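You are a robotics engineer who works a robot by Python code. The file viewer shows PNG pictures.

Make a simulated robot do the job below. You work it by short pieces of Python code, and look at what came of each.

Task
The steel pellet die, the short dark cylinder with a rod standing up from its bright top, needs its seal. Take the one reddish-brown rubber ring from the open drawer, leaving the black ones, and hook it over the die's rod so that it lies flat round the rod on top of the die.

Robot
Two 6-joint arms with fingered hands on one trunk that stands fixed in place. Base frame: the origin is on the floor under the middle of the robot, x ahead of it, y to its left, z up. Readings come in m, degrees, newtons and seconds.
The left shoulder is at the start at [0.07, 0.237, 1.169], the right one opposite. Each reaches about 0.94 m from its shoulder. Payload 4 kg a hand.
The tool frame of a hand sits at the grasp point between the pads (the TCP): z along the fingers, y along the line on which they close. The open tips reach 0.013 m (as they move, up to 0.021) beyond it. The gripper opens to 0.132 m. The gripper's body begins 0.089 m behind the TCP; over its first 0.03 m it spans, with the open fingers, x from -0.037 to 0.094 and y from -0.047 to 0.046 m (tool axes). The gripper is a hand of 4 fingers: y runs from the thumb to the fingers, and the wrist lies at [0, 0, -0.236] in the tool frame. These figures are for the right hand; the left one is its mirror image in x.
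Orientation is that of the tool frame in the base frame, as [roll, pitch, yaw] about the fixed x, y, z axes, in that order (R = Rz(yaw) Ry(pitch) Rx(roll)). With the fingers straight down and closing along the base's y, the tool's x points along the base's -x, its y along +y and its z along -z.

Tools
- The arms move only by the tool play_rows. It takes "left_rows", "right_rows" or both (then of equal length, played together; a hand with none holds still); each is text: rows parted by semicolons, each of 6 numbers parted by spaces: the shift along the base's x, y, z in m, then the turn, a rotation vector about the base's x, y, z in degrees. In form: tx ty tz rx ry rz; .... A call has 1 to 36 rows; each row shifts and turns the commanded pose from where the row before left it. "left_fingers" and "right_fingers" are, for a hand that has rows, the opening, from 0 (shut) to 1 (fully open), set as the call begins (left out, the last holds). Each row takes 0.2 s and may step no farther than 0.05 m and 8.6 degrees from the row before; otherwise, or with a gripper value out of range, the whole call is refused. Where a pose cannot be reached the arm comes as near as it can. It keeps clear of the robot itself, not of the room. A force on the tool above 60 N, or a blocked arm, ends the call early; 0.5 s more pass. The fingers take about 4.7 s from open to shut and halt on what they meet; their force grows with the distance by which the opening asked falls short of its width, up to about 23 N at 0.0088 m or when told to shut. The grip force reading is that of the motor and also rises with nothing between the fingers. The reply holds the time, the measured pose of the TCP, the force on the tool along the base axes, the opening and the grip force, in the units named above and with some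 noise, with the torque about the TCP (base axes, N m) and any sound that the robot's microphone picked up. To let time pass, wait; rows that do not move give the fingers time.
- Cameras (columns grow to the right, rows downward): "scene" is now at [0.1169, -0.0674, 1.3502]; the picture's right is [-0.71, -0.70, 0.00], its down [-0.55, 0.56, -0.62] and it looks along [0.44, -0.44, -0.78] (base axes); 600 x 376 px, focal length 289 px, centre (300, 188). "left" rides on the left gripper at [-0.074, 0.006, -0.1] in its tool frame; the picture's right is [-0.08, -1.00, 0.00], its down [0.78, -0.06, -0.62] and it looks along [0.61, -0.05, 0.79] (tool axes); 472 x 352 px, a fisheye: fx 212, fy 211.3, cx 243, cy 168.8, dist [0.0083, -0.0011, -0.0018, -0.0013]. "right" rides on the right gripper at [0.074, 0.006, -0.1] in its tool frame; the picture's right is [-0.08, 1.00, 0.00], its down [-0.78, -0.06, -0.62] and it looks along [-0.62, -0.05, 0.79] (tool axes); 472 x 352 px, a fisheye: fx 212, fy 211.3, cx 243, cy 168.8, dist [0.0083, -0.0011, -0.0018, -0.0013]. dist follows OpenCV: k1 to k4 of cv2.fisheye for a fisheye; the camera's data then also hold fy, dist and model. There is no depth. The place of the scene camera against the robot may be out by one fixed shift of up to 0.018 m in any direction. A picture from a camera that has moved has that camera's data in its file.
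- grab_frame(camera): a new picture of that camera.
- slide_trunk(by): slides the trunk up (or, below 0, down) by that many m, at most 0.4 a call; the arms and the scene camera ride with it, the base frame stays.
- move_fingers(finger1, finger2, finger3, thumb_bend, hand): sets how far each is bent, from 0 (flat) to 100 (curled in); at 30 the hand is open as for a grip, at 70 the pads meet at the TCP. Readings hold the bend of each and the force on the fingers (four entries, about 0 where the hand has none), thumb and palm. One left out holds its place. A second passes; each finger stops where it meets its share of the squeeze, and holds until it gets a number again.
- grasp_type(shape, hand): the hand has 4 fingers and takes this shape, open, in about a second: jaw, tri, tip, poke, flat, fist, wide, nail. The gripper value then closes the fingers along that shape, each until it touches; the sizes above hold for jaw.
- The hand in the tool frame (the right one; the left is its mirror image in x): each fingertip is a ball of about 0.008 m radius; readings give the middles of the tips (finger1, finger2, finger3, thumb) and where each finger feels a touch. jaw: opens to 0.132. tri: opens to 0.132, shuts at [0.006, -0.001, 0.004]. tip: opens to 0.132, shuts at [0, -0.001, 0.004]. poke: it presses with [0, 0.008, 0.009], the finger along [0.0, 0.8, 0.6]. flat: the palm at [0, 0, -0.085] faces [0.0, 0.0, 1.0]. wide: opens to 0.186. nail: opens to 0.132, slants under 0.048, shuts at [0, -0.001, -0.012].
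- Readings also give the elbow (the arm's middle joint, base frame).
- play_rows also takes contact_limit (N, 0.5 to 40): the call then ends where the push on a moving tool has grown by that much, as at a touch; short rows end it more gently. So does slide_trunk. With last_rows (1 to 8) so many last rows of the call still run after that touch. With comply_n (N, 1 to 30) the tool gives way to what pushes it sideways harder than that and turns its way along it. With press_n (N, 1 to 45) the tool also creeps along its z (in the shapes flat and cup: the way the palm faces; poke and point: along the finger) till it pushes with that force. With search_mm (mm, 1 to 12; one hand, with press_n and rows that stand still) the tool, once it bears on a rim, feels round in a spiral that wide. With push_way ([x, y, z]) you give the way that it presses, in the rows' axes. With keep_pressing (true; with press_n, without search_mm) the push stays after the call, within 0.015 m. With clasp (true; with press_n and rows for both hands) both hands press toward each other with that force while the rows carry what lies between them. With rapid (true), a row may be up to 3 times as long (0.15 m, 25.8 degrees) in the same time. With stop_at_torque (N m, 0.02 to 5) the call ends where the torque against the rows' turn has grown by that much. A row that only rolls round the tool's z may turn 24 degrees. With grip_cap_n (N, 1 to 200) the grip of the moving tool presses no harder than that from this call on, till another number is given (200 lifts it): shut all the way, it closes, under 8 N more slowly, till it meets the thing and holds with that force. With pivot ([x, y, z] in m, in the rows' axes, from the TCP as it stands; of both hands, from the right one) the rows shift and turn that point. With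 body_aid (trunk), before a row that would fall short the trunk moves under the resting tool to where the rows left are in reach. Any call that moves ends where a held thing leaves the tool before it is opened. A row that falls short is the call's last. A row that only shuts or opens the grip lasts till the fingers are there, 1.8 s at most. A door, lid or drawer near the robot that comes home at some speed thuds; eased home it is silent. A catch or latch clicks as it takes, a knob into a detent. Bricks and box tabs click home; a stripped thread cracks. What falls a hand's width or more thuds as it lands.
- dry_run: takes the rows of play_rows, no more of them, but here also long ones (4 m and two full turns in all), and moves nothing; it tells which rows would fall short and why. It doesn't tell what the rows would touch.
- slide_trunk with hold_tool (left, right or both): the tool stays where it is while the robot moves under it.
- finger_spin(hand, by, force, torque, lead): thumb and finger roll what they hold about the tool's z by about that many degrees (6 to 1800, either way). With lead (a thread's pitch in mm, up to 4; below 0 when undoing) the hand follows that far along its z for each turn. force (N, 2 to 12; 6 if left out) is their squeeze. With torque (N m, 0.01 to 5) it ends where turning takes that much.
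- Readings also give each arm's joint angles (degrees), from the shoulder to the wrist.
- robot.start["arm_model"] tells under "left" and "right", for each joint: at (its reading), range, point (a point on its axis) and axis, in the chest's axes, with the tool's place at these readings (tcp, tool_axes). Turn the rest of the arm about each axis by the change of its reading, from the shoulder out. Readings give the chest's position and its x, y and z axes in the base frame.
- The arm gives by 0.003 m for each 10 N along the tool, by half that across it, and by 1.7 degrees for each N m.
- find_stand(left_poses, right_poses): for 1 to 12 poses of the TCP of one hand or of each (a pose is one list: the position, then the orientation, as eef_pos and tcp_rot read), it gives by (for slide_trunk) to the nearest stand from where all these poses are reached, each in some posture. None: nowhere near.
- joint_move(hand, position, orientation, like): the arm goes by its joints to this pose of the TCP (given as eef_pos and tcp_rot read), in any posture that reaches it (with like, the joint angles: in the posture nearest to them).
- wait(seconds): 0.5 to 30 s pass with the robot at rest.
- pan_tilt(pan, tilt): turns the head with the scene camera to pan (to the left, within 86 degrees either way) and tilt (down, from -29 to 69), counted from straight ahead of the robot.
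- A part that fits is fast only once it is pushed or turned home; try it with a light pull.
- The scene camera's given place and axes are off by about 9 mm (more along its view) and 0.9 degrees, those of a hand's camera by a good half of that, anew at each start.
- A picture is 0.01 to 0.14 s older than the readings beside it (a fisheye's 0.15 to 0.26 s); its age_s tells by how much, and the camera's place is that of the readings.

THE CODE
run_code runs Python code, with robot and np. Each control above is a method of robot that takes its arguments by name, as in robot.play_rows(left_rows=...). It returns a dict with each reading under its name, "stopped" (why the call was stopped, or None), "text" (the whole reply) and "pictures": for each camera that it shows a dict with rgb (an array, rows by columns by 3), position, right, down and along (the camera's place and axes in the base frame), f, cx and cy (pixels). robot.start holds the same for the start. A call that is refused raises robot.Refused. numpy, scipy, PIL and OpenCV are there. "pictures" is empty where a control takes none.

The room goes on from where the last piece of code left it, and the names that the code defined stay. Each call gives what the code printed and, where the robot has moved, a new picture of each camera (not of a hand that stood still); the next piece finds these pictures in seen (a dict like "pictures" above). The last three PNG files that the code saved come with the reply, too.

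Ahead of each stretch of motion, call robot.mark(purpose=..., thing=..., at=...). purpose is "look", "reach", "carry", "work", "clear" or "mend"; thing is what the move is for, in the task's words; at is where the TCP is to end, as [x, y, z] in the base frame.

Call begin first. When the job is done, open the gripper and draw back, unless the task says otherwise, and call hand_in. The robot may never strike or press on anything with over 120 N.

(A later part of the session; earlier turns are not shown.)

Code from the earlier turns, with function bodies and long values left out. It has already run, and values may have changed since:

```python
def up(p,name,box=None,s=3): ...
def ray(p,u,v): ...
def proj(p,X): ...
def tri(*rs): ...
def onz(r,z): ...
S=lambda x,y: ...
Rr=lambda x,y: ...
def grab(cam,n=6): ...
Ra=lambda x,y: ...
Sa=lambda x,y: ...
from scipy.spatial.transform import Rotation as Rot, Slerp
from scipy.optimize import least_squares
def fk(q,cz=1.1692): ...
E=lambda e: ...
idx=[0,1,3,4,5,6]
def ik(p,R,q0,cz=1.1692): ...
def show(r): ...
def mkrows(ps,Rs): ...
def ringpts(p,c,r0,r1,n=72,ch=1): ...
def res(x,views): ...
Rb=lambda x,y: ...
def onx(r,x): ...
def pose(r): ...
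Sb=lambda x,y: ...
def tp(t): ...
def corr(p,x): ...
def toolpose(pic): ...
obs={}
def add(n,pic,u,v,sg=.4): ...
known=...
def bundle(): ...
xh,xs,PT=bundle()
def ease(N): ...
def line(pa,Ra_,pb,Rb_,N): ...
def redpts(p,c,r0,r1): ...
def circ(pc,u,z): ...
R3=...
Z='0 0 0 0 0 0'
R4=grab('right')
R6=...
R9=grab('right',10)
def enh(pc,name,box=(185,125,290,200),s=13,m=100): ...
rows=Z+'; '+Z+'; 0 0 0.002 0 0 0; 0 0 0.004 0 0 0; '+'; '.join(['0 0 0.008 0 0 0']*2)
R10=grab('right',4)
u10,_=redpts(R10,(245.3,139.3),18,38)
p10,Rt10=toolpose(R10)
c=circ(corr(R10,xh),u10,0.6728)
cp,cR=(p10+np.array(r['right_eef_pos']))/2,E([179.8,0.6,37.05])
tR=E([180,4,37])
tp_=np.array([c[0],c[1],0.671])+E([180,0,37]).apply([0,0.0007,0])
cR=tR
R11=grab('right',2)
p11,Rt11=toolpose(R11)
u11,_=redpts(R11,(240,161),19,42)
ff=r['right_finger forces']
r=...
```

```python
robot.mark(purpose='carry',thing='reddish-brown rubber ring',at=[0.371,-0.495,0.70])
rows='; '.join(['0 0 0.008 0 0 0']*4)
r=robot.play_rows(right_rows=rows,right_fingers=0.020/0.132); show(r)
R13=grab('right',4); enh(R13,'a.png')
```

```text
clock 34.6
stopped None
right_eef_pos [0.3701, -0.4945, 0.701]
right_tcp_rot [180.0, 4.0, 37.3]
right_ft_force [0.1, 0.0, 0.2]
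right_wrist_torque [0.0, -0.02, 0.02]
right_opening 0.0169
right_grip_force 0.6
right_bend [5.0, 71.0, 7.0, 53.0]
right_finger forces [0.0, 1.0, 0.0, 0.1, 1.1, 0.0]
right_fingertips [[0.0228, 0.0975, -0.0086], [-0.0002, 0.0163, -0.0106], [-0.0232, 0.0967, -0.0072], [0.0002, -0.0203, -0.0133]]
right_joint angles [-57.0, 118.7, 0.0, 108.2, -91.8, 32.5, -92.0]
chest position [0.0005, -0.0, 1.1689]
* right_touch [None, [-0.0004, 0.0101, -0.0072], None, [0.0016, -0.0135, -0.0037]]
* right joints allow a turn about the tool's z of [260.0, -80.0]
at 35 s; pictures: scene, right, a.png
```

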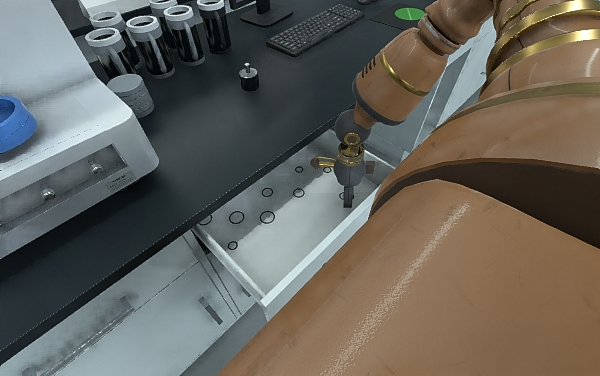

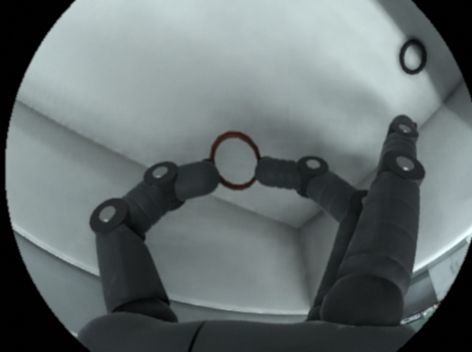

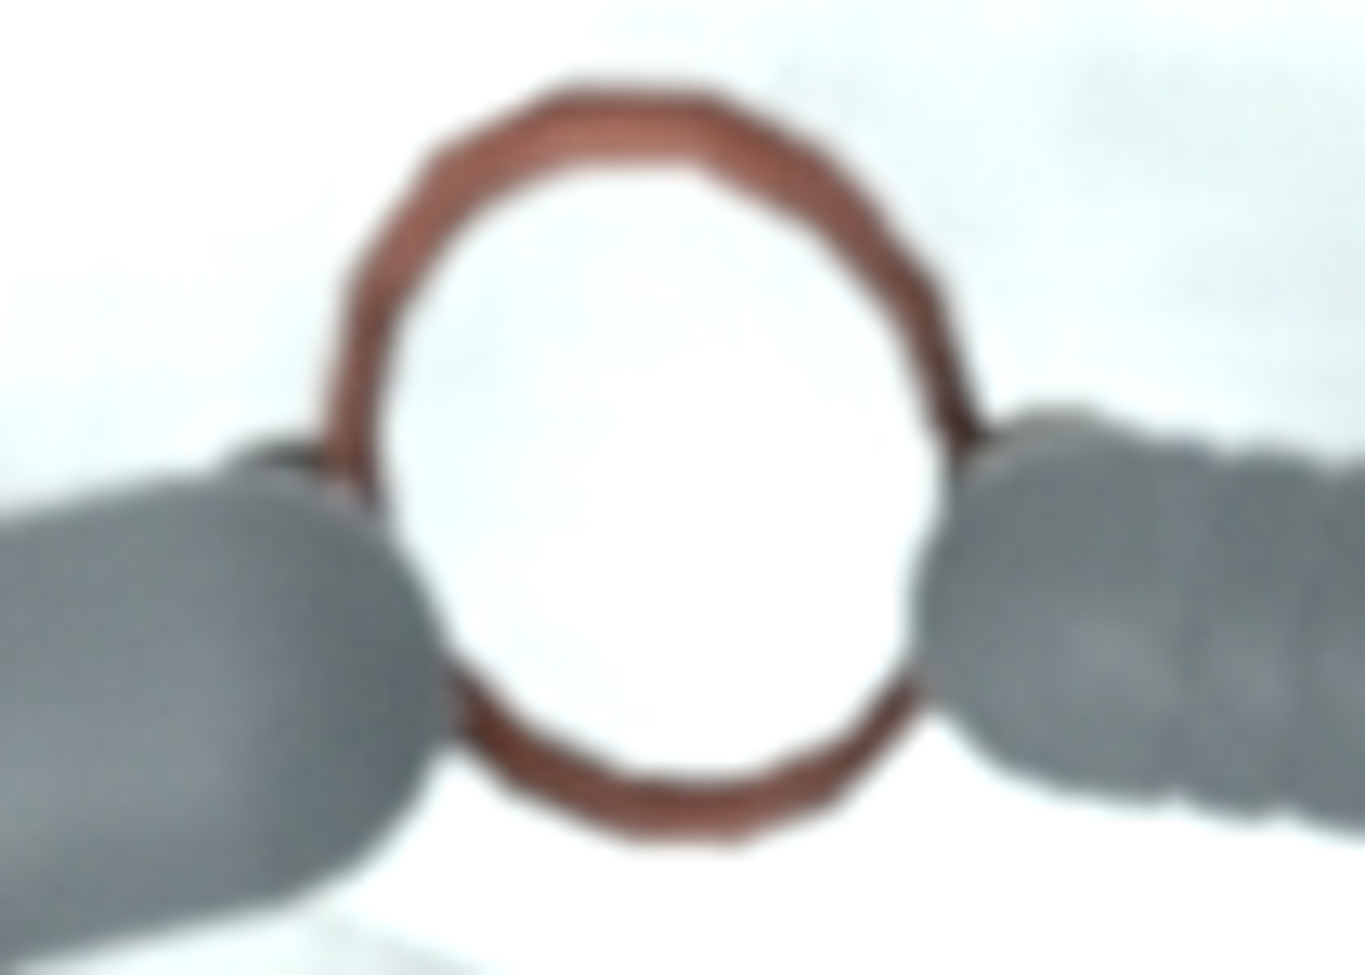

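```python
def bundle2(zfix):
    names=list(obs)
    X0=np.array([tri(*[ray(pc,*u) for pc,u,_ in obs[n]])[0] for n in names])
    cc=lambda pc,x: corr(pc,x[:6] if pc.get('model')=='fisheye' else x[6:12])
    def f(x):
        o=[x[:3]/.003,x[3:6]/.006,x[6:9]/.007,x[9:12]/.01]
        for i,n in enumerate(names):
            for pc,u,sg in obs[n]: o.append((proj(cc(pc,x),x[12+3*i:15+3*i])-u)/sg)
            if n in zfix: o.append([(x[14+3*i]-zfix[n])/.001])
        for pc,X,u,sg in known: o.append((proj(cc(pc,x),X)-np.array(u))/sg)
        return np.concatenate(o)
    b=least_squares(f,np.r_[np.zeros(12),X0.ravel()]); print('rms',np.std(b.fun),b.x[:6],b.x[6:12])
    return b.x[:6],b.x[6:12],{n:b.x[12+3*i:15+3*i] for i,n in enumerate(names)}
obs['red'][1]=(obs['red'][1][0],obs['red'][1][1],1.5)
add('ring1',R3,1293/3,205/3,1.5); add('ring1',R4,1306/3,221/3,1.5)
xh2,xs2,PT=bundle2({n:0.6728 for n in obs if n.startswith('r') and n!='rodtop'})
print(PT['dietop'],PT['rodtop'])
D=PT['dietop']
for yaw in (178,185,192):
    out=[]
    for th in (20,22,24,26):
        q,e=ik(D+[0,0,0.008],E([180,th,yaw]),[60,40,0,40,-140,90,70]); out.append((th,q.round(0)[idx].astype(int).tolist(),round(float(e),4)))
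    print(yaw,*out)
cp,cR=np.array([0.3698,-0.495,0.701]),E([180,4,37.1])
top=np.array([0.405,-0.497,0.93]); N=12; s=ease(N)
ps=[cp+(top-cp)*np.array([t*t,t,t]) for t in s]
yw=np.r_[0,np.cumsum([0,0,0,0,2,4,6,8,8,8,8,4])]
Rs=[E([180,4*(1-t),37.1-y]) for t,y in zip(s,yw)]
q=np.array(r['right_joint angles'])
for a,b in zip(ps,Rs):
    q,e=ik(a,b,q); print(a,q.round(0),round(e,4))
rowsUp=mkrows(ps,Rs); print(robot.dry_run(right_rows=rowsUp)['text'])
H=D+[-0.025,0,0.07]; qH,e=ik(H,E([180,24,185]),[60,40,0,40,-140,90,70]); print(qH,e)
for t in np.linspace(0,1,11):
    a,b,pts=fk(q+(qH-q)*t); print(a,Rot.from_matrix(b).as_euler('xyz',degrees=True).round(0),a+b@[0,0.11,0],pts[3])
```

```text
rms 0.4693511336692321 [ 0.002   0.0012  0.0034  0.0012  0.     -0.0056] [-0.0086  0.0021  0.0112 -0.0011 -0.0011  0.0083]
[ 0.7798 -0.5165  0.8935] [ 0.778  -0.5161  0.9202]
178 (20, [68, 25, 34, -164, 84, 71], 0.0006) (22, [65, 25, 39, -162, 84, 72], 0.0) (24, [62, 26, 43, -161, 84, 73], 0.0) (26, [60, 27, 46, -159, 83, 74], 0.0)
185 (20, [70, 25, 30, -162, 83, 63], 0.0) (22, [67, 26, 35, -160, 84, 64], 0.0) (24, [64, 27, 40, -158, 84, 65], 0.0) (26, [61, 27, 43, -156, 83, 66], 0.0)
192 (20, [73, 26, 24, -161, 82, 54], 0.0) (22, [69, 26, 30, -158, 83, 55], 0.0) (24, [66, 27, 35, -156, 83, 56], 0.0) (26, [63, 28, 39, -153, 83, 57], 0.0)
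[ 0.3698 -0.495   0.701 ] [-57. 118.   0. 108. -92.  33. -92.] 0.0
[ 0.3699 -0.4951  0.7114] [-54. 116.   0. 109. -93.  36. -93.] 0.0
[ 0.3705 -0.4953  0.7322] [-46. 109.   0. 111. -95.  45. -95.] 0.0
[ 0.3716 -0.4955  0.753 ] [-36.  99.   0. 113. -99.  57. -98.] 0.0
[ 0.3734 -0.4956  0.7739] [ -27.   90.    0.  114. -102.   69. -101.] 0.0045
[ 0.3757 -0.4958  0.7947] [ -23.   90.    0.  114. -100.   73.  -99.] 0.0096
[ 0.3786 -0.496   0.8155] [-20.  90.   0. 114. -98.  77. -96.] 0.0136
[ 0.3821 -0.4962  0.8363] [-16.  90.   0. 114. -96.  80. -90.] 0.0165
[ 0.3862 -0.4964  0.8571] [-13.  90.   0. 114. -95.  83. -83.] 0.0183
[ 0.3908 -0.4965  0.878 ] [ -9.  90.   0. 114. -93.  86. -75.] 0.019
[ 0.3961 -0.4967  0.8988] [ -6.  90.   0. 113. -92.  89. -68.] 0.0185
[ 0.4019 -0.4969  0.9196] [ -2.  90.   0. 113. -90.  92. -60.] 0.0169
[ 0.405 -0.497  0.93 ] [ -1.  90.   0. 113. -90.  93. -56.] 0.0156
right hand would fall short: row 4, 5, 6, 7, 8, 9, 10, 11, 12 (row 4: the arm can't take that pose from this posture; short by 0.012 m and 0.0 degrees; the last pose is in reach with the trunk moved by -0.15 m; with body_aid the robot looks for a place from which the rows are in reach)
right fingertips at the last pose, as now bent (base frame): [[0.409, -0.597, 0.938], [0.402, -0.512, 0.941], [0.364, -0.587, 0.938], [0.408, -0.476, 0.943]]
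[  62.1644   29.1815    0.       52.5618 -155.4775   94.8956   68.2934] 4.354734379408869e-16
[ 0.4146 -0.4939  0.9299] [178.   3. -11.] [ 0.3939 -0.6019  0.9331] [ 0.1017 -0.5951  1.1691]
[ 0.4577 -0.5271  0.94  ] [-179.   -5.  -30.] [ 0.4036 -0.6228  0.9372] [ 0.1053 -0.5931  1.1348]
[ 0.495  -0.5583  0.9482] [-172.   -8.  -49.] [ 0.4143 -0.6316  0.9338] [ 0.1166 -0.587   1.1021]
[ 0.528  -0.5849  0.953 ] [-165.   -8.  -68.] [ 0.4308 -0.6284  0.9255] [ 0.1352 -0.577   1.0727]
[ 0.559  -0.6048  0.954 ] [-160.   -3.  -86.] [ 0.4562 -0.6147  0.9161] [ 0.1601 -0.5632  1.0481]
[ 0.5897 -0.616   0.9519] [-157.    3. -102.] [ 0.4911 -0.5923  0.9091] [ 0.1901 -0.5458  1.0297]
[ 0.6213 -0.6171  0.9484] [-158.   11. -117.] [ 0.5347 -0.5633  0.9071] [ 0.2238 -0.5248  1.0183]
[ 0.6544 -0.6074  0.9456] [-161.   17. -132.] [ 0.5847 -0.5294  0.9116] [ 0.2596 -0.5006  1.0146]
[ 0.6886 -0.5868  0.9459] [-167.   22. -147.] [ 0.6385 -0.4917  0.9228] [ 0.2956 -0.4734  1.019 ]
[ 0.7226 -0.5561  0.9514] [-174.   24. -162.] [ 0.6929 -0.4507  0.9404] [ 0.3302 -0.4436  1.0313]
[ 0.7548 -0.5165  0.9635] [ 180.   24. -175.] [ 0.7452 -0.4069  0.9635] [ 0.3617 -0.4114  1.0511]
at 35 s; pictures: scene
```

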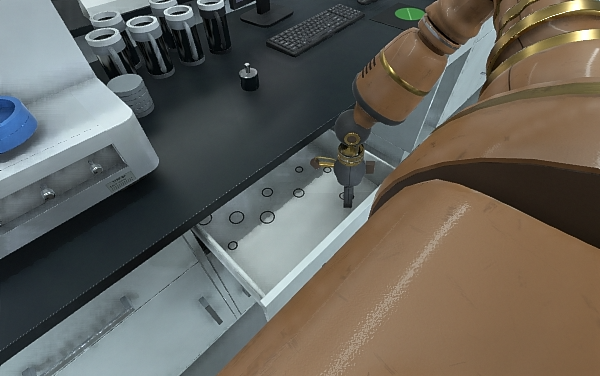

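```python
top=np.array([0.41,-0.462,0.94]); N=13; s=ease(N)
ps=[cp+(top-cp)*np.array([t*t,1-(1-t)**2,t]) for t in s]
yw=np.r_[0,np.cumsum([0,0,0,1,3,5,7,8,8,8,8,8,4])]
Rs=[E([180,4*(1-t),37.1-y]) for t,y in zip(s,yw)]
q=np.array(r['right_joint angles'])
for a,b in zip(ps,Rs):
    q,e=ik(a,b,q); print(a,q.round(0),round(e,4))
rowsUp=mkrows(ps,Rs); t=robot.dry_run(right_rows=rowsUp)['text']; print(t)
H=D+[-0.02,0,0.075]; qH,e=ik(H,E([180,23,185]),[60,40,0,40,-140,90,70]); print(qH,e)
for tt in np.linspace(0,1,11):
    a,b,pts=fk(q+(qH-q)*tt); print(a,Rot.from_matrix(b).as_euler('xyz',degrees=True).round(0),a+b@[0,0.11,0],pts[3])
if t.startswith('every'):
    robot.mark(purpose='carry',thing='reddish-brown rubber ring',at=top.tolist())
    r=robot.play_rows(right_rows=rowsUp); show(r)
    R14=grab('right',3); enh(R14,'a.png')
```

```text
[ 0.3698 -0.495   0.701 ] [-57. 118.   0. 108. -92.  33. -92.] 0.0
[ 0.3699 -0.4923  0.711 ] [-54. 116.   0. 109. -93.  36. -92.] 0.0
[ 0.3704 -0.4873  0.7309] [-48. 111.   0. 112. -95.  43. -93.] 0.0
[ 0.3715 -0.4827  0.7508] [-41. 105.   0. 114. -97.  51. -94.] 0.0
[ 0.3732 -0.4786  0.7707] [ -31.   95.    0.  116. -101.   63.  -96.] 0.0
[ 0.3755 -0.4749  0.7906] [ -24.   90.    0.  117. -102.   72.  -94.] 0.0035
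[ 0.3782 -0.4717  0.8105] [ -21.   90.    0.  118. -100.   75.  -89.] 0.0066
[ 0.3816 -0.4689  0.8305] [-18.  90.   0. 118. -98.  78. -82.] 0.0089
[ 0.3855 -0.4666  0.8504] [-14.  90.   0. 119. -96.  81. -74.] 0.0102
[ 0.39   -0.4648  0.8703] [-11.  90.   0. 119. -95.  84. -66.] 0.0107
[ 0.395  -0.4634  0.8902] [ -7.  90.   0. 119. -93.  87. -58.] 0.0102
[ 0.4006 -0.4625  0.9101] [ -4.  90.   0. 119. -91.  89. -50.] 0.0087
[ 0.4067 -0.4621  0.93  ] [ -1.  90.   0. 119. -90.  91. -42.] 0.0062
[ 0.41  -0.462  0.94 ] [  1.  90.   0. 119. -89.  92. -39.] 0.0046
right hand would fall short: row 5, 6, 7, 8, 9, 11 (row 5: the arm can't take that pose from this posture; short by 0.014 m and 2.0 degrees; the last pose is in reach with the trunk moved by -0.1 m; with body_aid the robot looks for a place from which the rows are in reach)
right fingertips at the last pose, as now bent (base frame): [[0.393, -0.56, 0.948], [0.403, -0.475, 0.951], [0.351, -0.541, 0.948], [0.418, -0.442, 0.953]]
[  64.9411   28.3137    0.       48.8481 -157.4556   94.842    67.3031] 8.001295305534124e-16
[ 0.4127 -0.4608  0.9401] [179.   1. -23.] [ 0.3699 -0.5622  0.9414] [ 0.1016 -0.5951  1.1701]
[ 0.4629 -0.4986  0.9545] [-175.   -6.  -41.] [ 0.3918 -0.5821  0.9456] [ 0.1064 -0.593   1.1354]
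[ 0.5046 -0.5357  0.9669] [-168.   -8.  -59.] [ 0.4138 -0.5933  0.9441] [ 0.1191 -0.5868  1.1026]
[ 0.54   -0.5689  0.9748] [-161.   -6.  -77.] [ 0.4395 -0.5954  0.9388] [ 0.1392 -0.5765  1.0736]
[ 0.5716 -0.5951  0.977 ] [-156.   -0.  -94.] [ 0.4713 -0.5888  0.9324] [ 0.1655 -0.5623  1.0498]
[ 0.6019 -0.6118  0.9744] [-155.    7. -109.] [ 0.5097 -0.5743  0.9275] [ 0.1968 -0.5444  1.0325]
[ 0.6327 -0.6169  0.9687] [-156.   14. -123.] [ 0.5541 -0.5528  0.926 ] [ 0.2316 -0.5228  1.0227]
[ 0.6647 -0.6095  0.9626] [-161.   20. -137.] [ 0.6028 -0.5249  0.9291] [ 0.2681 -0.498   1.0209]
[ 0.6975 -0.5895  0.959 ] [-168.   24. -151.] [ 0.6534 -0.4911  0.9373] [ 0.3044 -0.4701  1.0275]
[ 0.7298 -0.5579  0.9604] [-174.   24. -164.] [ 0.7034 -0.4516  0.9506] [ 0.3388 -0.4396  1.0421]
[ 0.7598 -0.5165  0.9685] [-180.   23. -175.] [ 0.7502 -0.4069  0.9685] [ 0.3695 -0.4066  1.0642]
at 35 s; pictures: scene
```

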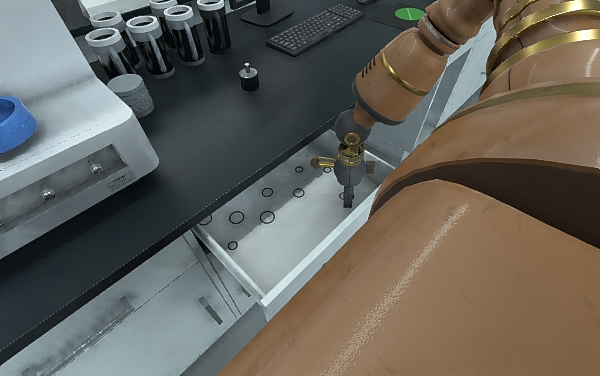

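```python
top=np.array([0.425,-0.455,0.94])
ps=[cp+(top-cp)*np.array([t*t,1-(1-t)**2.5,t]) for t in s]
Rs=[Rot.from_euler('y',3*np.sin(np.pi*t*0.85),degrees=True)*E([180,4*(1-t),37.1-y]) for t,y in zip(s,yw)]
q=np.array(r['right_joint angles'])
for a,b in zip(ps,Rs):
    q,e=ik(a,b,q); print(a,q.round(0),round(e,4),a+b.apply([0.094,0.02,-0.1]))
rowsUp=mkrows(ps,Rs); t=robot.dry_run(right_rows=rowsUp)['text']; print(t)
for tt in np.linspace(0,1,6):
    a,b,pts=fk(q+(qH-q)*tt); print(a,Rot.from_matrix(b).as_euler('xyz',degrees=True).round(0),a+b@[0,0.11,0],pts[3])
if t.startswith('every'):
    robot.mark(purpose='carry',thing='reddish-brown rubber ring',at=top.tolist())
    r=robot.play_rows(right_rows=rowsUp); show(r)
    R14=grab('right',3); enh(R14,'a.png')
```

```text
[ 0.3698 -0.495   0.701 ] [-57. 118.   0. 108. -92.  33. -92.] 0.0 [ 0.4622 -0.4502  0.7942]
[ 0.3699 -0.491   0.711 ] [-54. 117.   0. 109. -92.  35. -93.] 0.0 [ 0.4626 -0.4463  0.8039]
[ 0.3707 -0.4836  0.7309] [-49. 114.   0. 112. -93.  41. -93.] 0.0 [ 0.464  -0.4393  0.8234]
[ 0.3722 -0.4773  0.7508] [-44. 111.   0. 114. -93.  47. -94.] 0.0 [ 0.4661 -0.4333  0.8429]
[ 0.3745 -0.4719  0.7707] [-39. 108.   0. 115. -92.  52. -94.] 0.0 [ 0.4696 -0.4298  0.8625]
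[ 0.3776 -0.4674  0.7906] [-34. 106.   0. 117. -92.  58. -92.] 0.0 [ 0.4749 -0.4304  0.8822]
[ 0.3814 -0.4636  0.8105] [-29. 103.   0. 117. -91.  63. -87.] 0.0 [ 0.4816 -0.4353  0.9021]
[ 0.386  -0.4607  0.8305] [-25. 102.   0. 118. -90.  67. -81.] 0.0 [ 0.4887 -0.4444  0.9222]
[ 0.3914 -0.4584  0.8504] [-21. 101.   0. 118. -89.  71. -73.] 0.0 [ 0.4949 -0.456   0.9426]
[ 0.3975 -0.4568  0.8703] [-18. 101.   0. 118. -87.  73. -66.] 0.0 [ 0.4997 -0.4682  0.9634]
[ 0.4044 -0.4558  0.8902] [-15. 103.   0. 118. -84.  73. -58.] 0.0 [ 0.503  -0.4806  0.9845]
[ 0.4121 -0.4552  0.9101] [-14. 106.   0. 118. -81.  73. -51.] 0.0 [ 0.5051 -0.4928  1.0059]
[ 0.4205 -0.455   0.93  ] [-13. 109.   0. 117. -78.  72. -44.] 0.0 [ 0.5061 -0.5045  1.0273]
[ 0.425 -0.455  0.94 ] [-12. 111.   0. 117. -76.  71. -41.] 0.0 [ 0.5062 -0.51    1.0381]
every row is in reach
right fingertips at the last pose, as now bent (base frame): [[0.408, -0.553, 0.948], [0.419, -0.469, 0.951], [0.366, -0.534, 0.949], [0.433, -0.436, 0.952]]
[ 0.425 -0.455  0.94 ] [179.   1. -23.] [ 0.3822 -0.5563  0.941 ] [ 0.1278 -0.5718  1.287 ]
[ 0.5108 -0.5609  0.9886] [-167.  -12.  -58.] [ 0.4223 -0.6215  0.9642] [ 0.1001 -0.5941  1.1979]
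[ 0.5601 -0.6469  1.0025] [-152.   -5.  -95.] [ 0.4632 -0.6433  0.9506] [ 0.1243 -0.5869  1.1076]
[ 0.6112 -0.6764  0.9787] [-151.   13. -124.] [ 0.5382 -0.6122  0.9272] [ 0.1928 -0.551   1.0444]
[ 0.6834 -0.6301  0.9537] [-165.   24. -152.] [ 0.6441 -0.5307  0.9279] [ 0.2841 -0.4892  1.0282]
[ 0.7598 -0.5165  0.9685] [-180.   23. -175.] [ 0.7502 -0.4069  0.9685] [ 0.3695 -0.4066  1.0642]
clock 36.0
stopped stopped in row 5 (right hand): the held thing left the tool; the commanded pose is now the measured one
right_eef_pos [0.375, -0.4683, 0.7757]
right_tcp_rot [-178.6, 4.4, 35.3]
right_ft_force [0.4, -0.3, 0.3]
right_wrist_torque [0.03, 0.0, -0.03]
right_opening 0.0192
right_grip_force 0.1
right_bend [5.0, 70.0, 4.0, 53.0]
right_finger forces [0.0, 0.1, 0.1, 0.1, 0.1, 0.0]
right_fingertips [[0.0228, 0.0975, -0.0086], [-0.0004, 0.0179, -0.011], [-0.0229, 0.0984, -0.0102], [0.0007, -0.0202, -0.0126]]
right_joint angles [-37.1, 107.1, 0.0, 115.9, -92.4, 54.2, -93.1]
chest position [0.0007, -0.0, 1.1689]
* right joints allow a turn about the tool's z of [260.0, -80.0]
* stopped in row 5 (right hand) the held thing left the tool; the commanded pose is now the measured one
at 36 s; pictures: scene, right, a.png
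```

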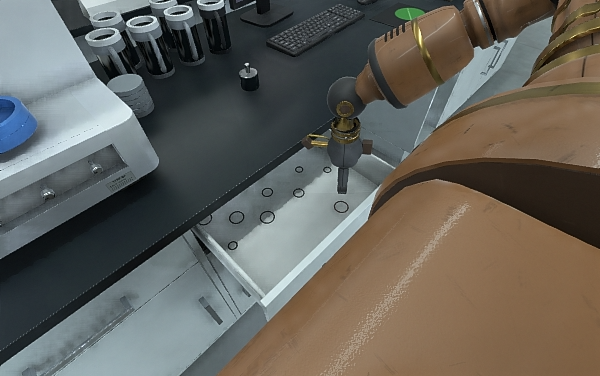

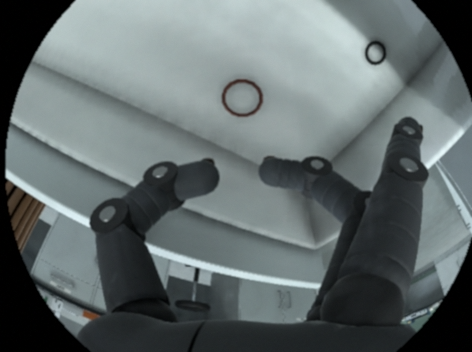

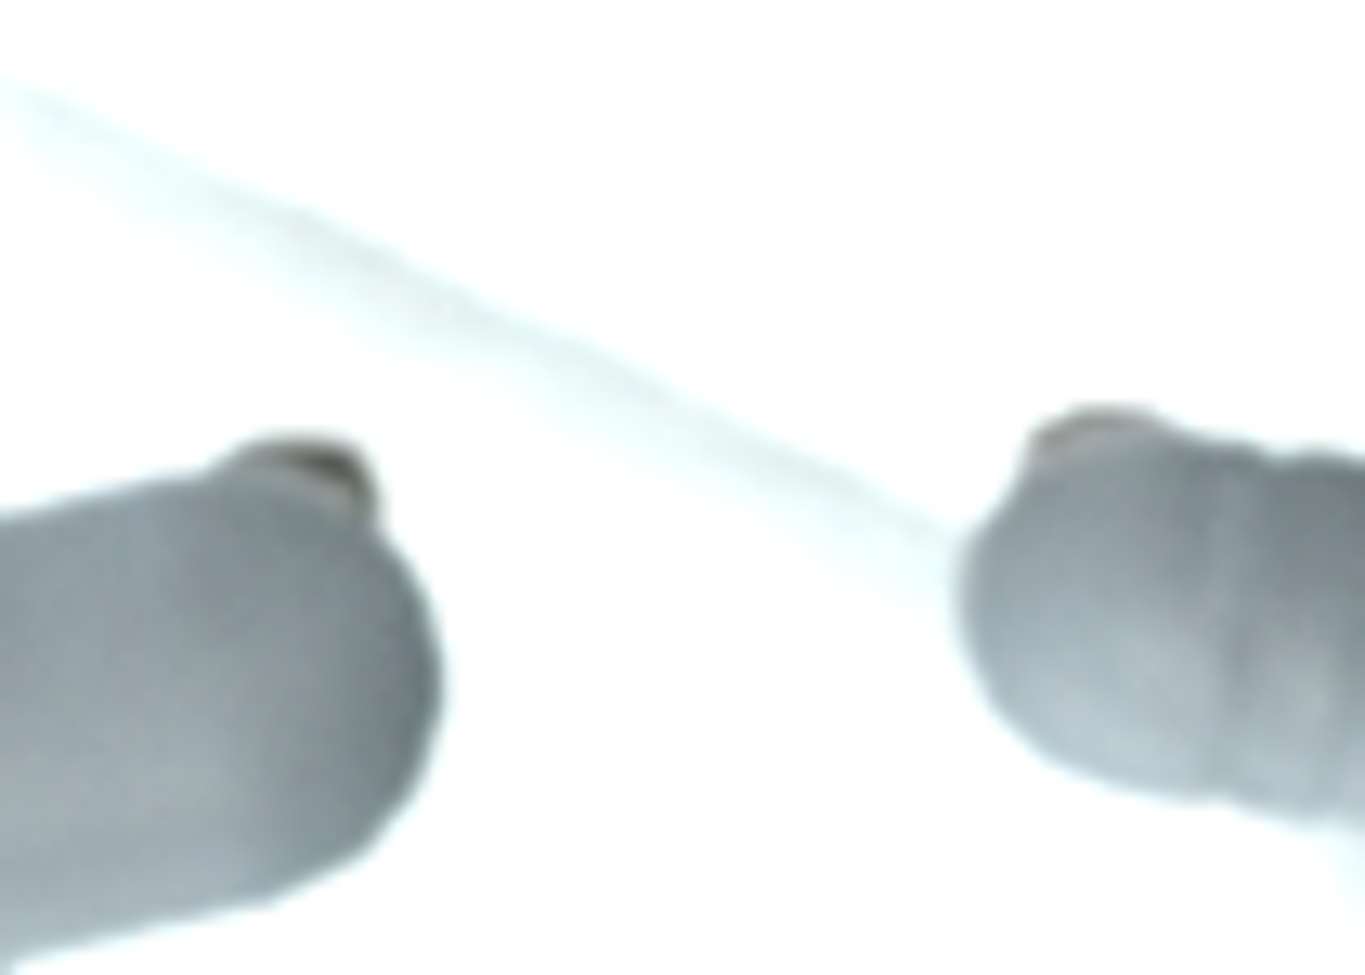

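```python
R14=grab('right',5)
u14,_=redpts(R14,(242,97.3),11,26); p14,Rt14=toolpose(R14)
for x in (xh,xh2): print(circ(corr(R14,x),u14,0.6728), circ(corr(R10,x),u10,0.6728),circ(corr(R11,x),u11,0.6728))
print(p14,Rt14.as_euler('xyz',degrees=True))
print(r['text'][-600:])
```

```text
[ 0.3692 -0.4725  0.0186  0.0002] [ 0.3689 -0.4928  0.0191  0.0002] [ 0.3693 -0.4938  0.0193  0.0001]
[ 0.3695 -0.4721  0.0186  0.0002] [ 0.3691 -0.4925  0.0191  0.0002] [ 0.3695 -0.4935  0.0192  0.0001]
[ 0.3754 -0.4703  0.775 ] [-178.72      4.324    35.2097]
1, 0.1, 0.0]
right_fingertips: [[0.0228, 0.0975, -0.0086], [-0.0004, 0.0179, -0.011], [-0.0229, 0.0984, -0.0102], [0.0007, -0.0202, -0.0126]]
right_joint angles: [-37.1, 107.1, 0.0, 115.9, -92.4, 54.2, -93.1]
right_elbow: [0.1567, -0.5776, 1.235]
right joints allow a turn about the tool's z of: [260.0, -80.0]
trunk travel left (down, up): [-0.652, 0.288]
chest position: [0.0007, -0.0, 1.1689]
chest axes: [[1.0, 0.0, -0.0003], [0.0, 1.0, 0.0], [0.0003, 0.0, 1.0]]
head pan, tilt: [-45.4, 51.5]
stopped in row 5 (right hand): the held thing left the tool; the commanded pose is now the measured one
at 36 s; pictures: none, as the robot has not moved
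```

```python
def findred(pc,box=(170,60,320,215)):
    im=np.asarray(pc['rgb'],float); m=(im[...,0]-im[...,1])>8
    mm=np.zeros_like(m); mm[box[1]:box[3],box[0]:box[2]]=True; ys,xs_=np.nonzero(m&mm)
    c=((xs_.min()+xs_.max())/2,(ys.min()+ys.max())/2); a=(xs_.max()-xs_.min())/2; b=(ys.max()-ys.min())/2
    return redpts(pc,c,min(a,b)-9,max(a,b)+4)[0]
cp,cR=(p14+np.array(r['right_eef_pos']))/2,E([-178.65,4.35,35.25])
YG=12
tR=E([180,4,YG]); tp_=np.array([0.369,-0.4733,0.678])
robot.mark(purpose='mend',thing='reddish-brown rubber ring',at=[0.369,-0.4733,0.669])
r=robot.play_rows(right_rows=mkrows(*line(cp,cR,tp_,tR,8)),right_fingers=0.048/0.132); cp,cR=tp_,tR
R15=grab('right',3); p15,Rt15=toolpose(R15); u15=findred(R15)
c=circ(corr(R15,xh),u15,0.6728); off=E([180,0,YG]).inv().apply(np.array([c[0],c[1],0.6728])-p15); print(c,p15,Rt15.as_euler('xyz',degrees=True),off)
assert np.hypot(off[0],off[1])<0.008
d=E([180,0,YG]).apply([off[0]+0.0003,off[1]+0.001,0])+[0,0,0.6705-p15[2]]
r=robot.play_rows(right_rows='; '.join(['%.5f %.5f %.5f 0 0 0'%tuple(d/2)]*2+[Z]*5),press_n=3); show(r)
R16=grab('right',2); up(R16,'a.png',(150,120,330,210),8); print(toolpose(R16)[0])
u16=findred(R16); print(u16.mean(0))
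ff=r['right_finger forces']
if (ff[1]>0.3 or ff[4]>0.3) and abs(u16.mean(0)[1]-162)<2.6:
    r=robot.play_rows(right_rows='; '.join([Z]*3),press_n=3,right_fingers=0,grip_cap_n=5); show(r)
    R17=grab('right',4); enh(R17,'b.png'); print(toolpose(R17)[0])
```

```text
[ 0.369  -0.4742  0.0187  0.0002] [ 0.3682 -0.4757  0.6787] [179.7995   3.8401  12.0348] [ 0.0011 -0.0013  0.0059]
clock 39.9
stopped None
right_eef_pos [0.3717, -0.4735, 0.6695]
right_tcp_rot [179.8, 3.9, 12.2]
right_ft_force [0.7, -0.1, 2.5]
right_wrist_torque [-0.04, -0.05, -0.01]
right_opening 0.0487
right_grip_force 0.0
right_bend [1.0, 59.0, 4.0, 42.0]
right_finger forces [0.1, 2.2, 0.0, 0.1, 0.5, 0.1]
right_fingertips [[0.0232, 0.102, -0.0116], [0.0003, 0.0318, -0.0113], [-0.0228, 0.0979, -0.0082], [0.0003, -0.0344, -0.0132]]
right_joint angles [-66.3, 128.3, 0.0, 105.7, -86.7, 21.9, -64.4]
chest position [0.0005, 0.0002, 1.1689]
* left_mean force [0.12, 0.2, -0.04]
* right_mean force [-0.31, 0.1, 2.77]
* right_touch [None, [0.0044, 0.0279, -0.0033], None, [0.0062, -0.027, -0.0027]]
* right joints allow a turn about the tool's z of [240.0, -110.0]
[ 0.3718 -0.474   0.6694]
[237.2767 163.5168]
clock 42.0
stopped None
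right_eef_pos [0.3727, -0.476, 0.671]
right_tcp_rot [179.0, 4.0, 12.0]
right_ft_force [-0.6, -2.6, 7.8]
right_wrist_torque [-0.62, -0.14, -0.08]
right_opening 0.0224
right_grip_force 3.9
right_bend [7.0, 71.0, 13.0, 51.0]
right_finger forces [3.5, 0.9, 3.2, 0.0, 1.0, 0.0]
right_fingertips [[0.0226, 0.0962, -0.0069], [-0.0003, 0.0167, -0.0119], [-0.0233, 0.0913, -0.0047], [-0.0005, -0.0212, -0.013]]
right_joint angles [-66.2, 128.6, 0.0, 105.8, -88.1, 22.3, -62.6]
chest position [-0.0003, 0.0006, 1.1693]
* left_mean force [-0.19, 0.04, 0.08]
* right_mean force [0.07, -2.02, 5.14]
* right_touch [[0.0232, 0.0966, -0.0009], [-0.0001, 0.0113, -0.0041], [-0.0232, 0.092, 0.0021], [0.001, -0.0153, -0.0041]]
* right joints allow a turn about the tool's z of [240.0, -110.0]
[ 0.3723 -0.4756  0.6698]
at 42 s; pictures: scene, right, a.png, b.png
```

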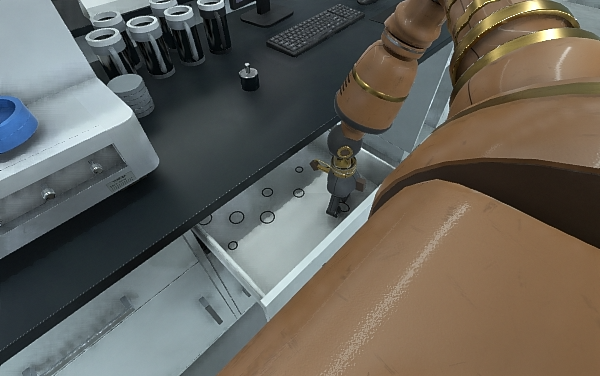

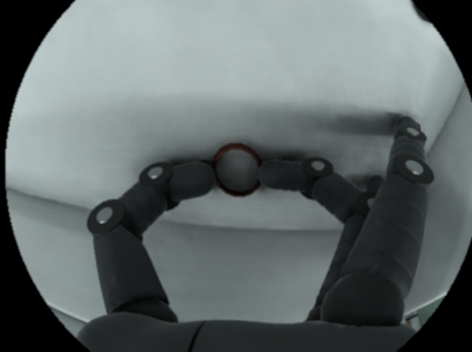

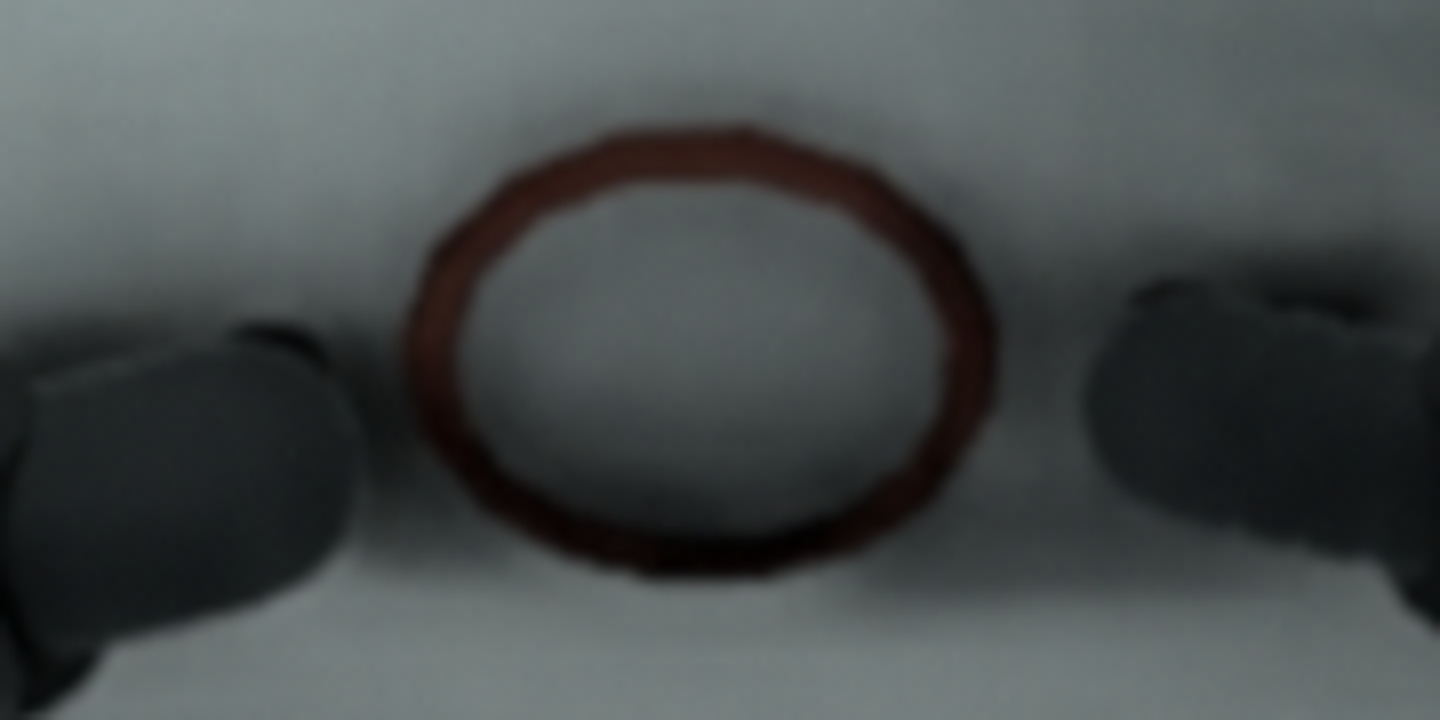

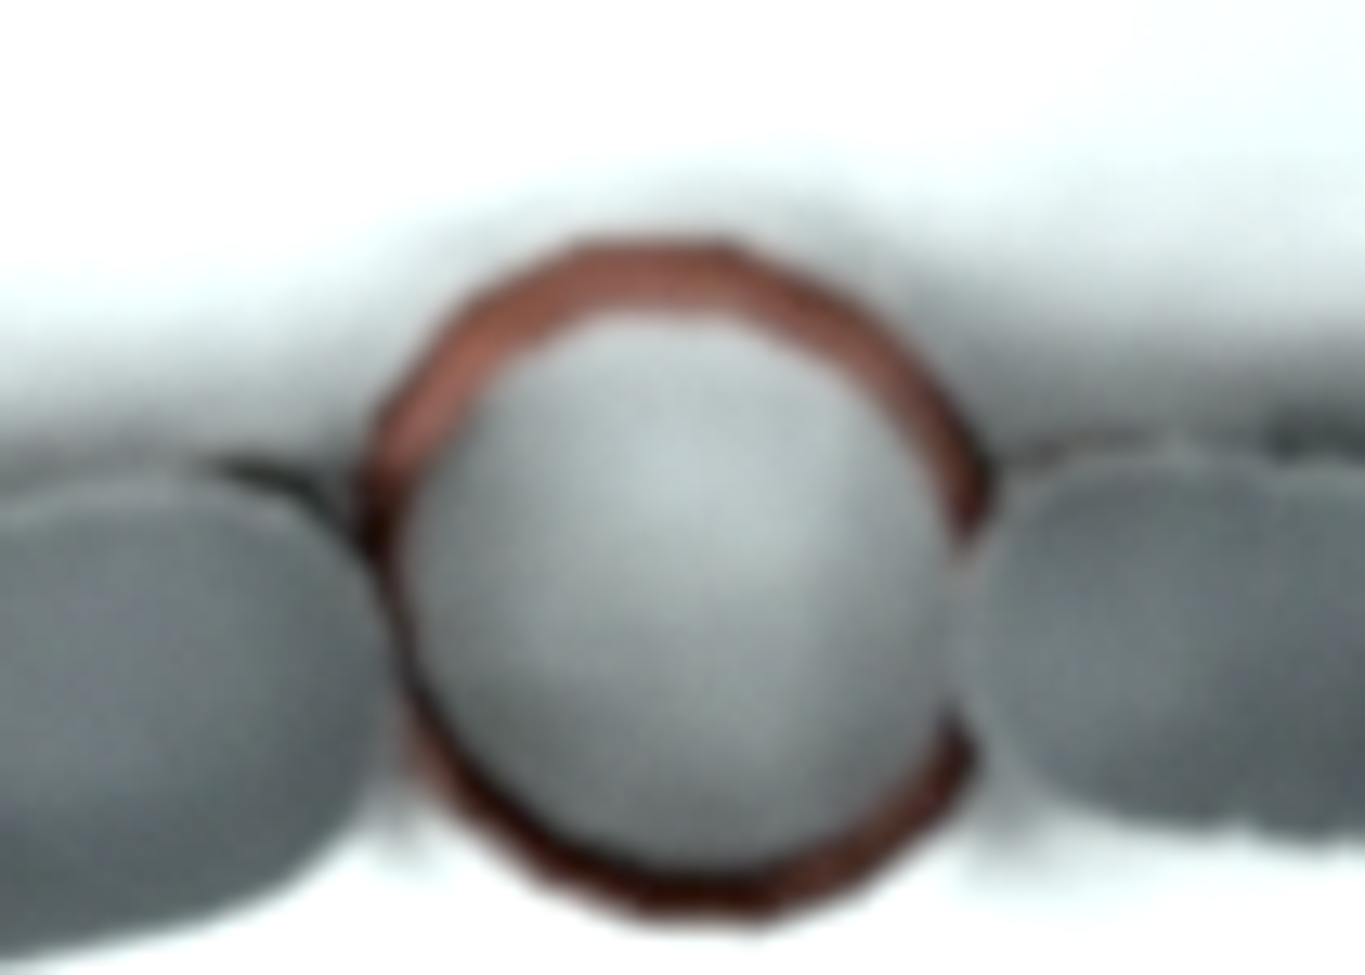

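```python
robot.mark(purpose='carry',thing='reddish-brown rubber ring',at=[0.371,-0.475,0.70])
r=robot.play_rows(right_rows='; '.join(['0 0 0.008 0 0 0']*4)); show(r)
R18=grab('right',3); enh(R18,'a.png',m=130)
```

```text
clock 43.3
stopped None
right_eef_pos [0.3712, -0.4725, 0.7001]
right_tcp_rot [179.9, 4.0, 12.0]
right_ft_force [0.3, 1.1, 0.5]
right_wrist_torque [-0.03, 0.0, 0.02]
right_opening 0.0147
right_grip_force 4.7
right_bend [12.0, 72.0, 22.0, 54.0]
right_finger forces [0.0, 3.1, 0.0, 0.0, 3.2, 0.0]
right_fingertips [[0.0226, 0.0904, -0.0028], [0.0003, 0.0142, -0.0107], [-0.0232, 0.082, 0.0017], [0.0001, -0.0183, -0.0134]]
right_joint angles [-58.6, 122.6, 0.0, 109.2, -88.3, 29.7, -66.3]
chest position [0.0001, 0.0001, 1.1692]
* right_touch [None, [-0.0004, 0.0091, -0.0035], None, [0.0001, -0.0109, -0.0042]]
* right joints allow a turn about the tool's z of [240.0, -100.0]
at 43 s; pictures: scene, right, a.png
```

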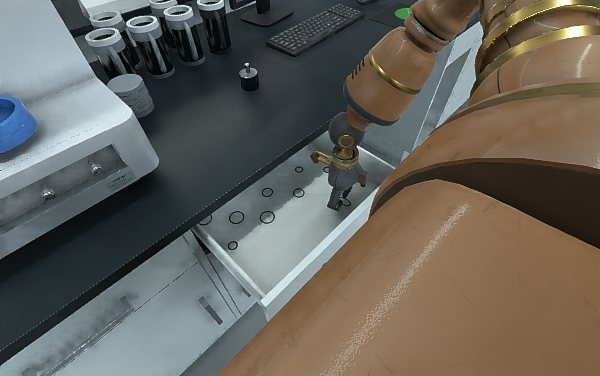

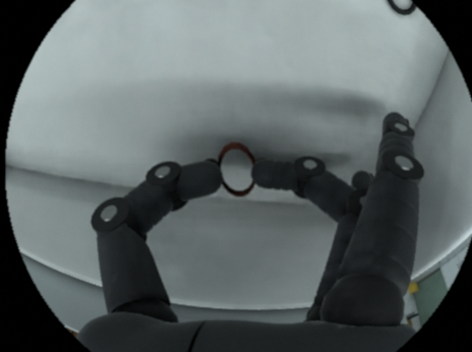

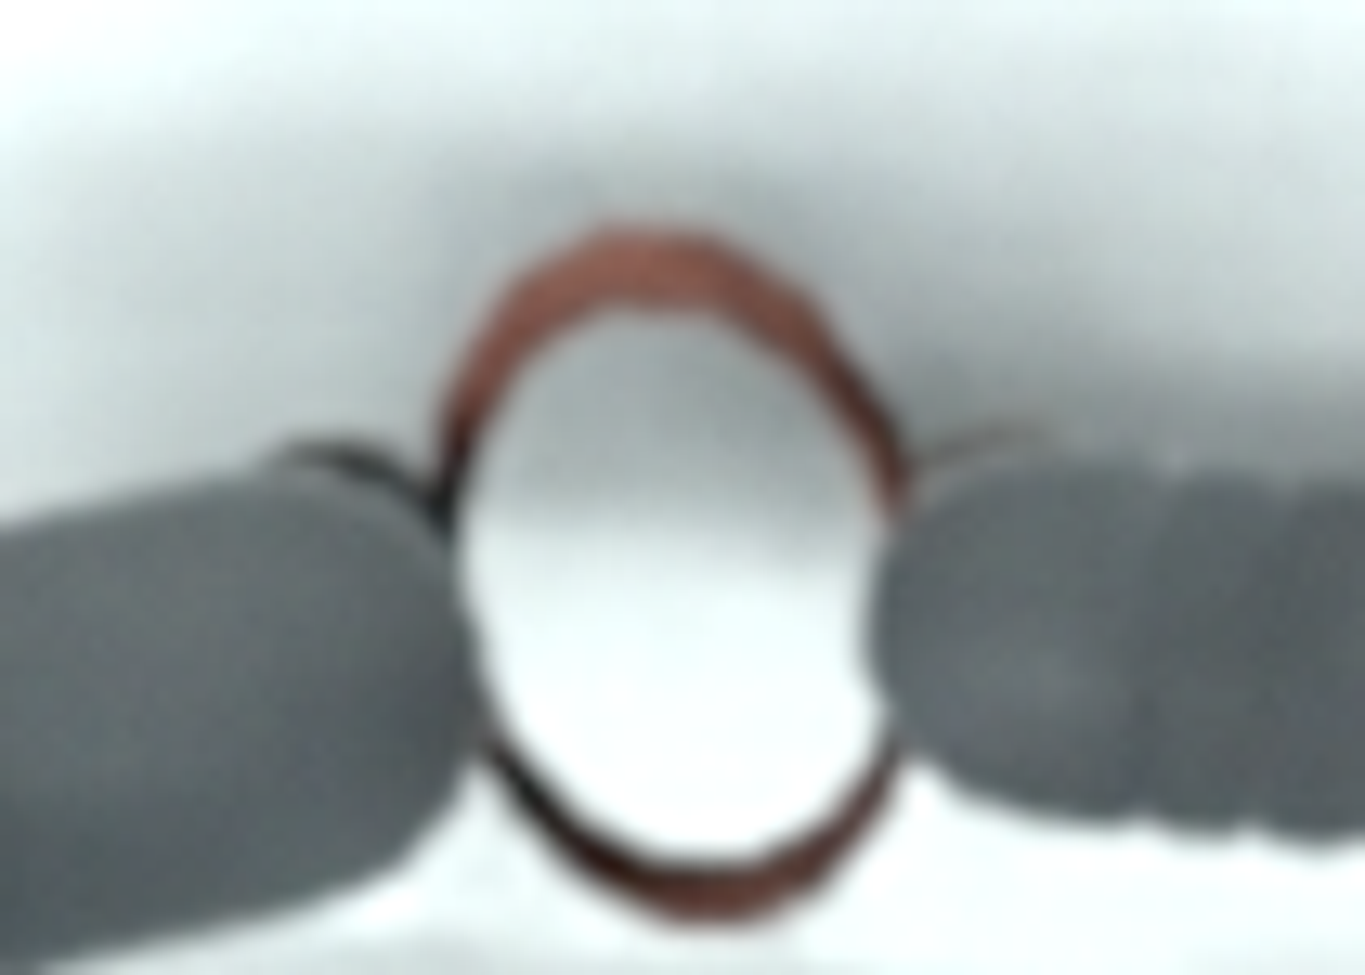

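```python
cp,cR=np.array([0.3708,-0.4732,0.7003]),E([180,4,12])
tp_,tR=np.array([0.374,-0.463,0.78]),E([180,4,5])
rows=mkrows(*line(cp,cR,tp_,tR,10)); t=robot.dry_run(right_rows=rows)['text']; print(t)
if t.startswith('every'):
    robot.mark(purpose='carry',thing='reddish-brown rubber ring',at=tp_.tolist())
    r=robot.play_rows(right_rows=rows); show(r); cp,cR=tp_,tR
    R19=grab('right',3); enh(R19,'a.png',m=150)
```

```text
every row is in reach
right fingertips at the last pose, as now bent (base frame): [[0.405, -0.551, 0.782], [0.376, -0.477, 0.791], [0.358, -0.547, 0.78], [0.373, -0.445, 0.793]]
clock 45.9
stopped None
right_eef_pos [0.3723, -0.4625, 0.7798]
right_tcp_rot [-179.8, 4.5, 5.2]
right_ft_force [-0.4, 0.2, 1.2]
right_wrist_torque [-0.01, 0.01, 0.02]
right_opening 0.0138
right_grip_force 5.0
right_bend [12.0, 72.0, 22.0, 55.0]
right_finger forces [0.1, 3.5, 0.0, 0.0, 3.5, 0.1]
right_fingertips [[0.0226, 0.0904, -0.0028], [-0.0005, 0.0133, -0.0112], [-0.0232, 0.082, 0.0017], [0.0001, -0.0183, -0.0134]]
right_joint angles [-35.3, 105.1, 0.0, 116.7, -92.4, 56.2, -63.4]
chest position [0.0, -0.0002, 1.1689]
* right_touch [None, [0.0, 0.0077, -0.0037], None, [-0.0001, -0.0103, -0.0036]]
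* right joints allow a turn about the tool's z of [230.0, -110.0]
at 46 s; pictures: scene, right, a.png
```

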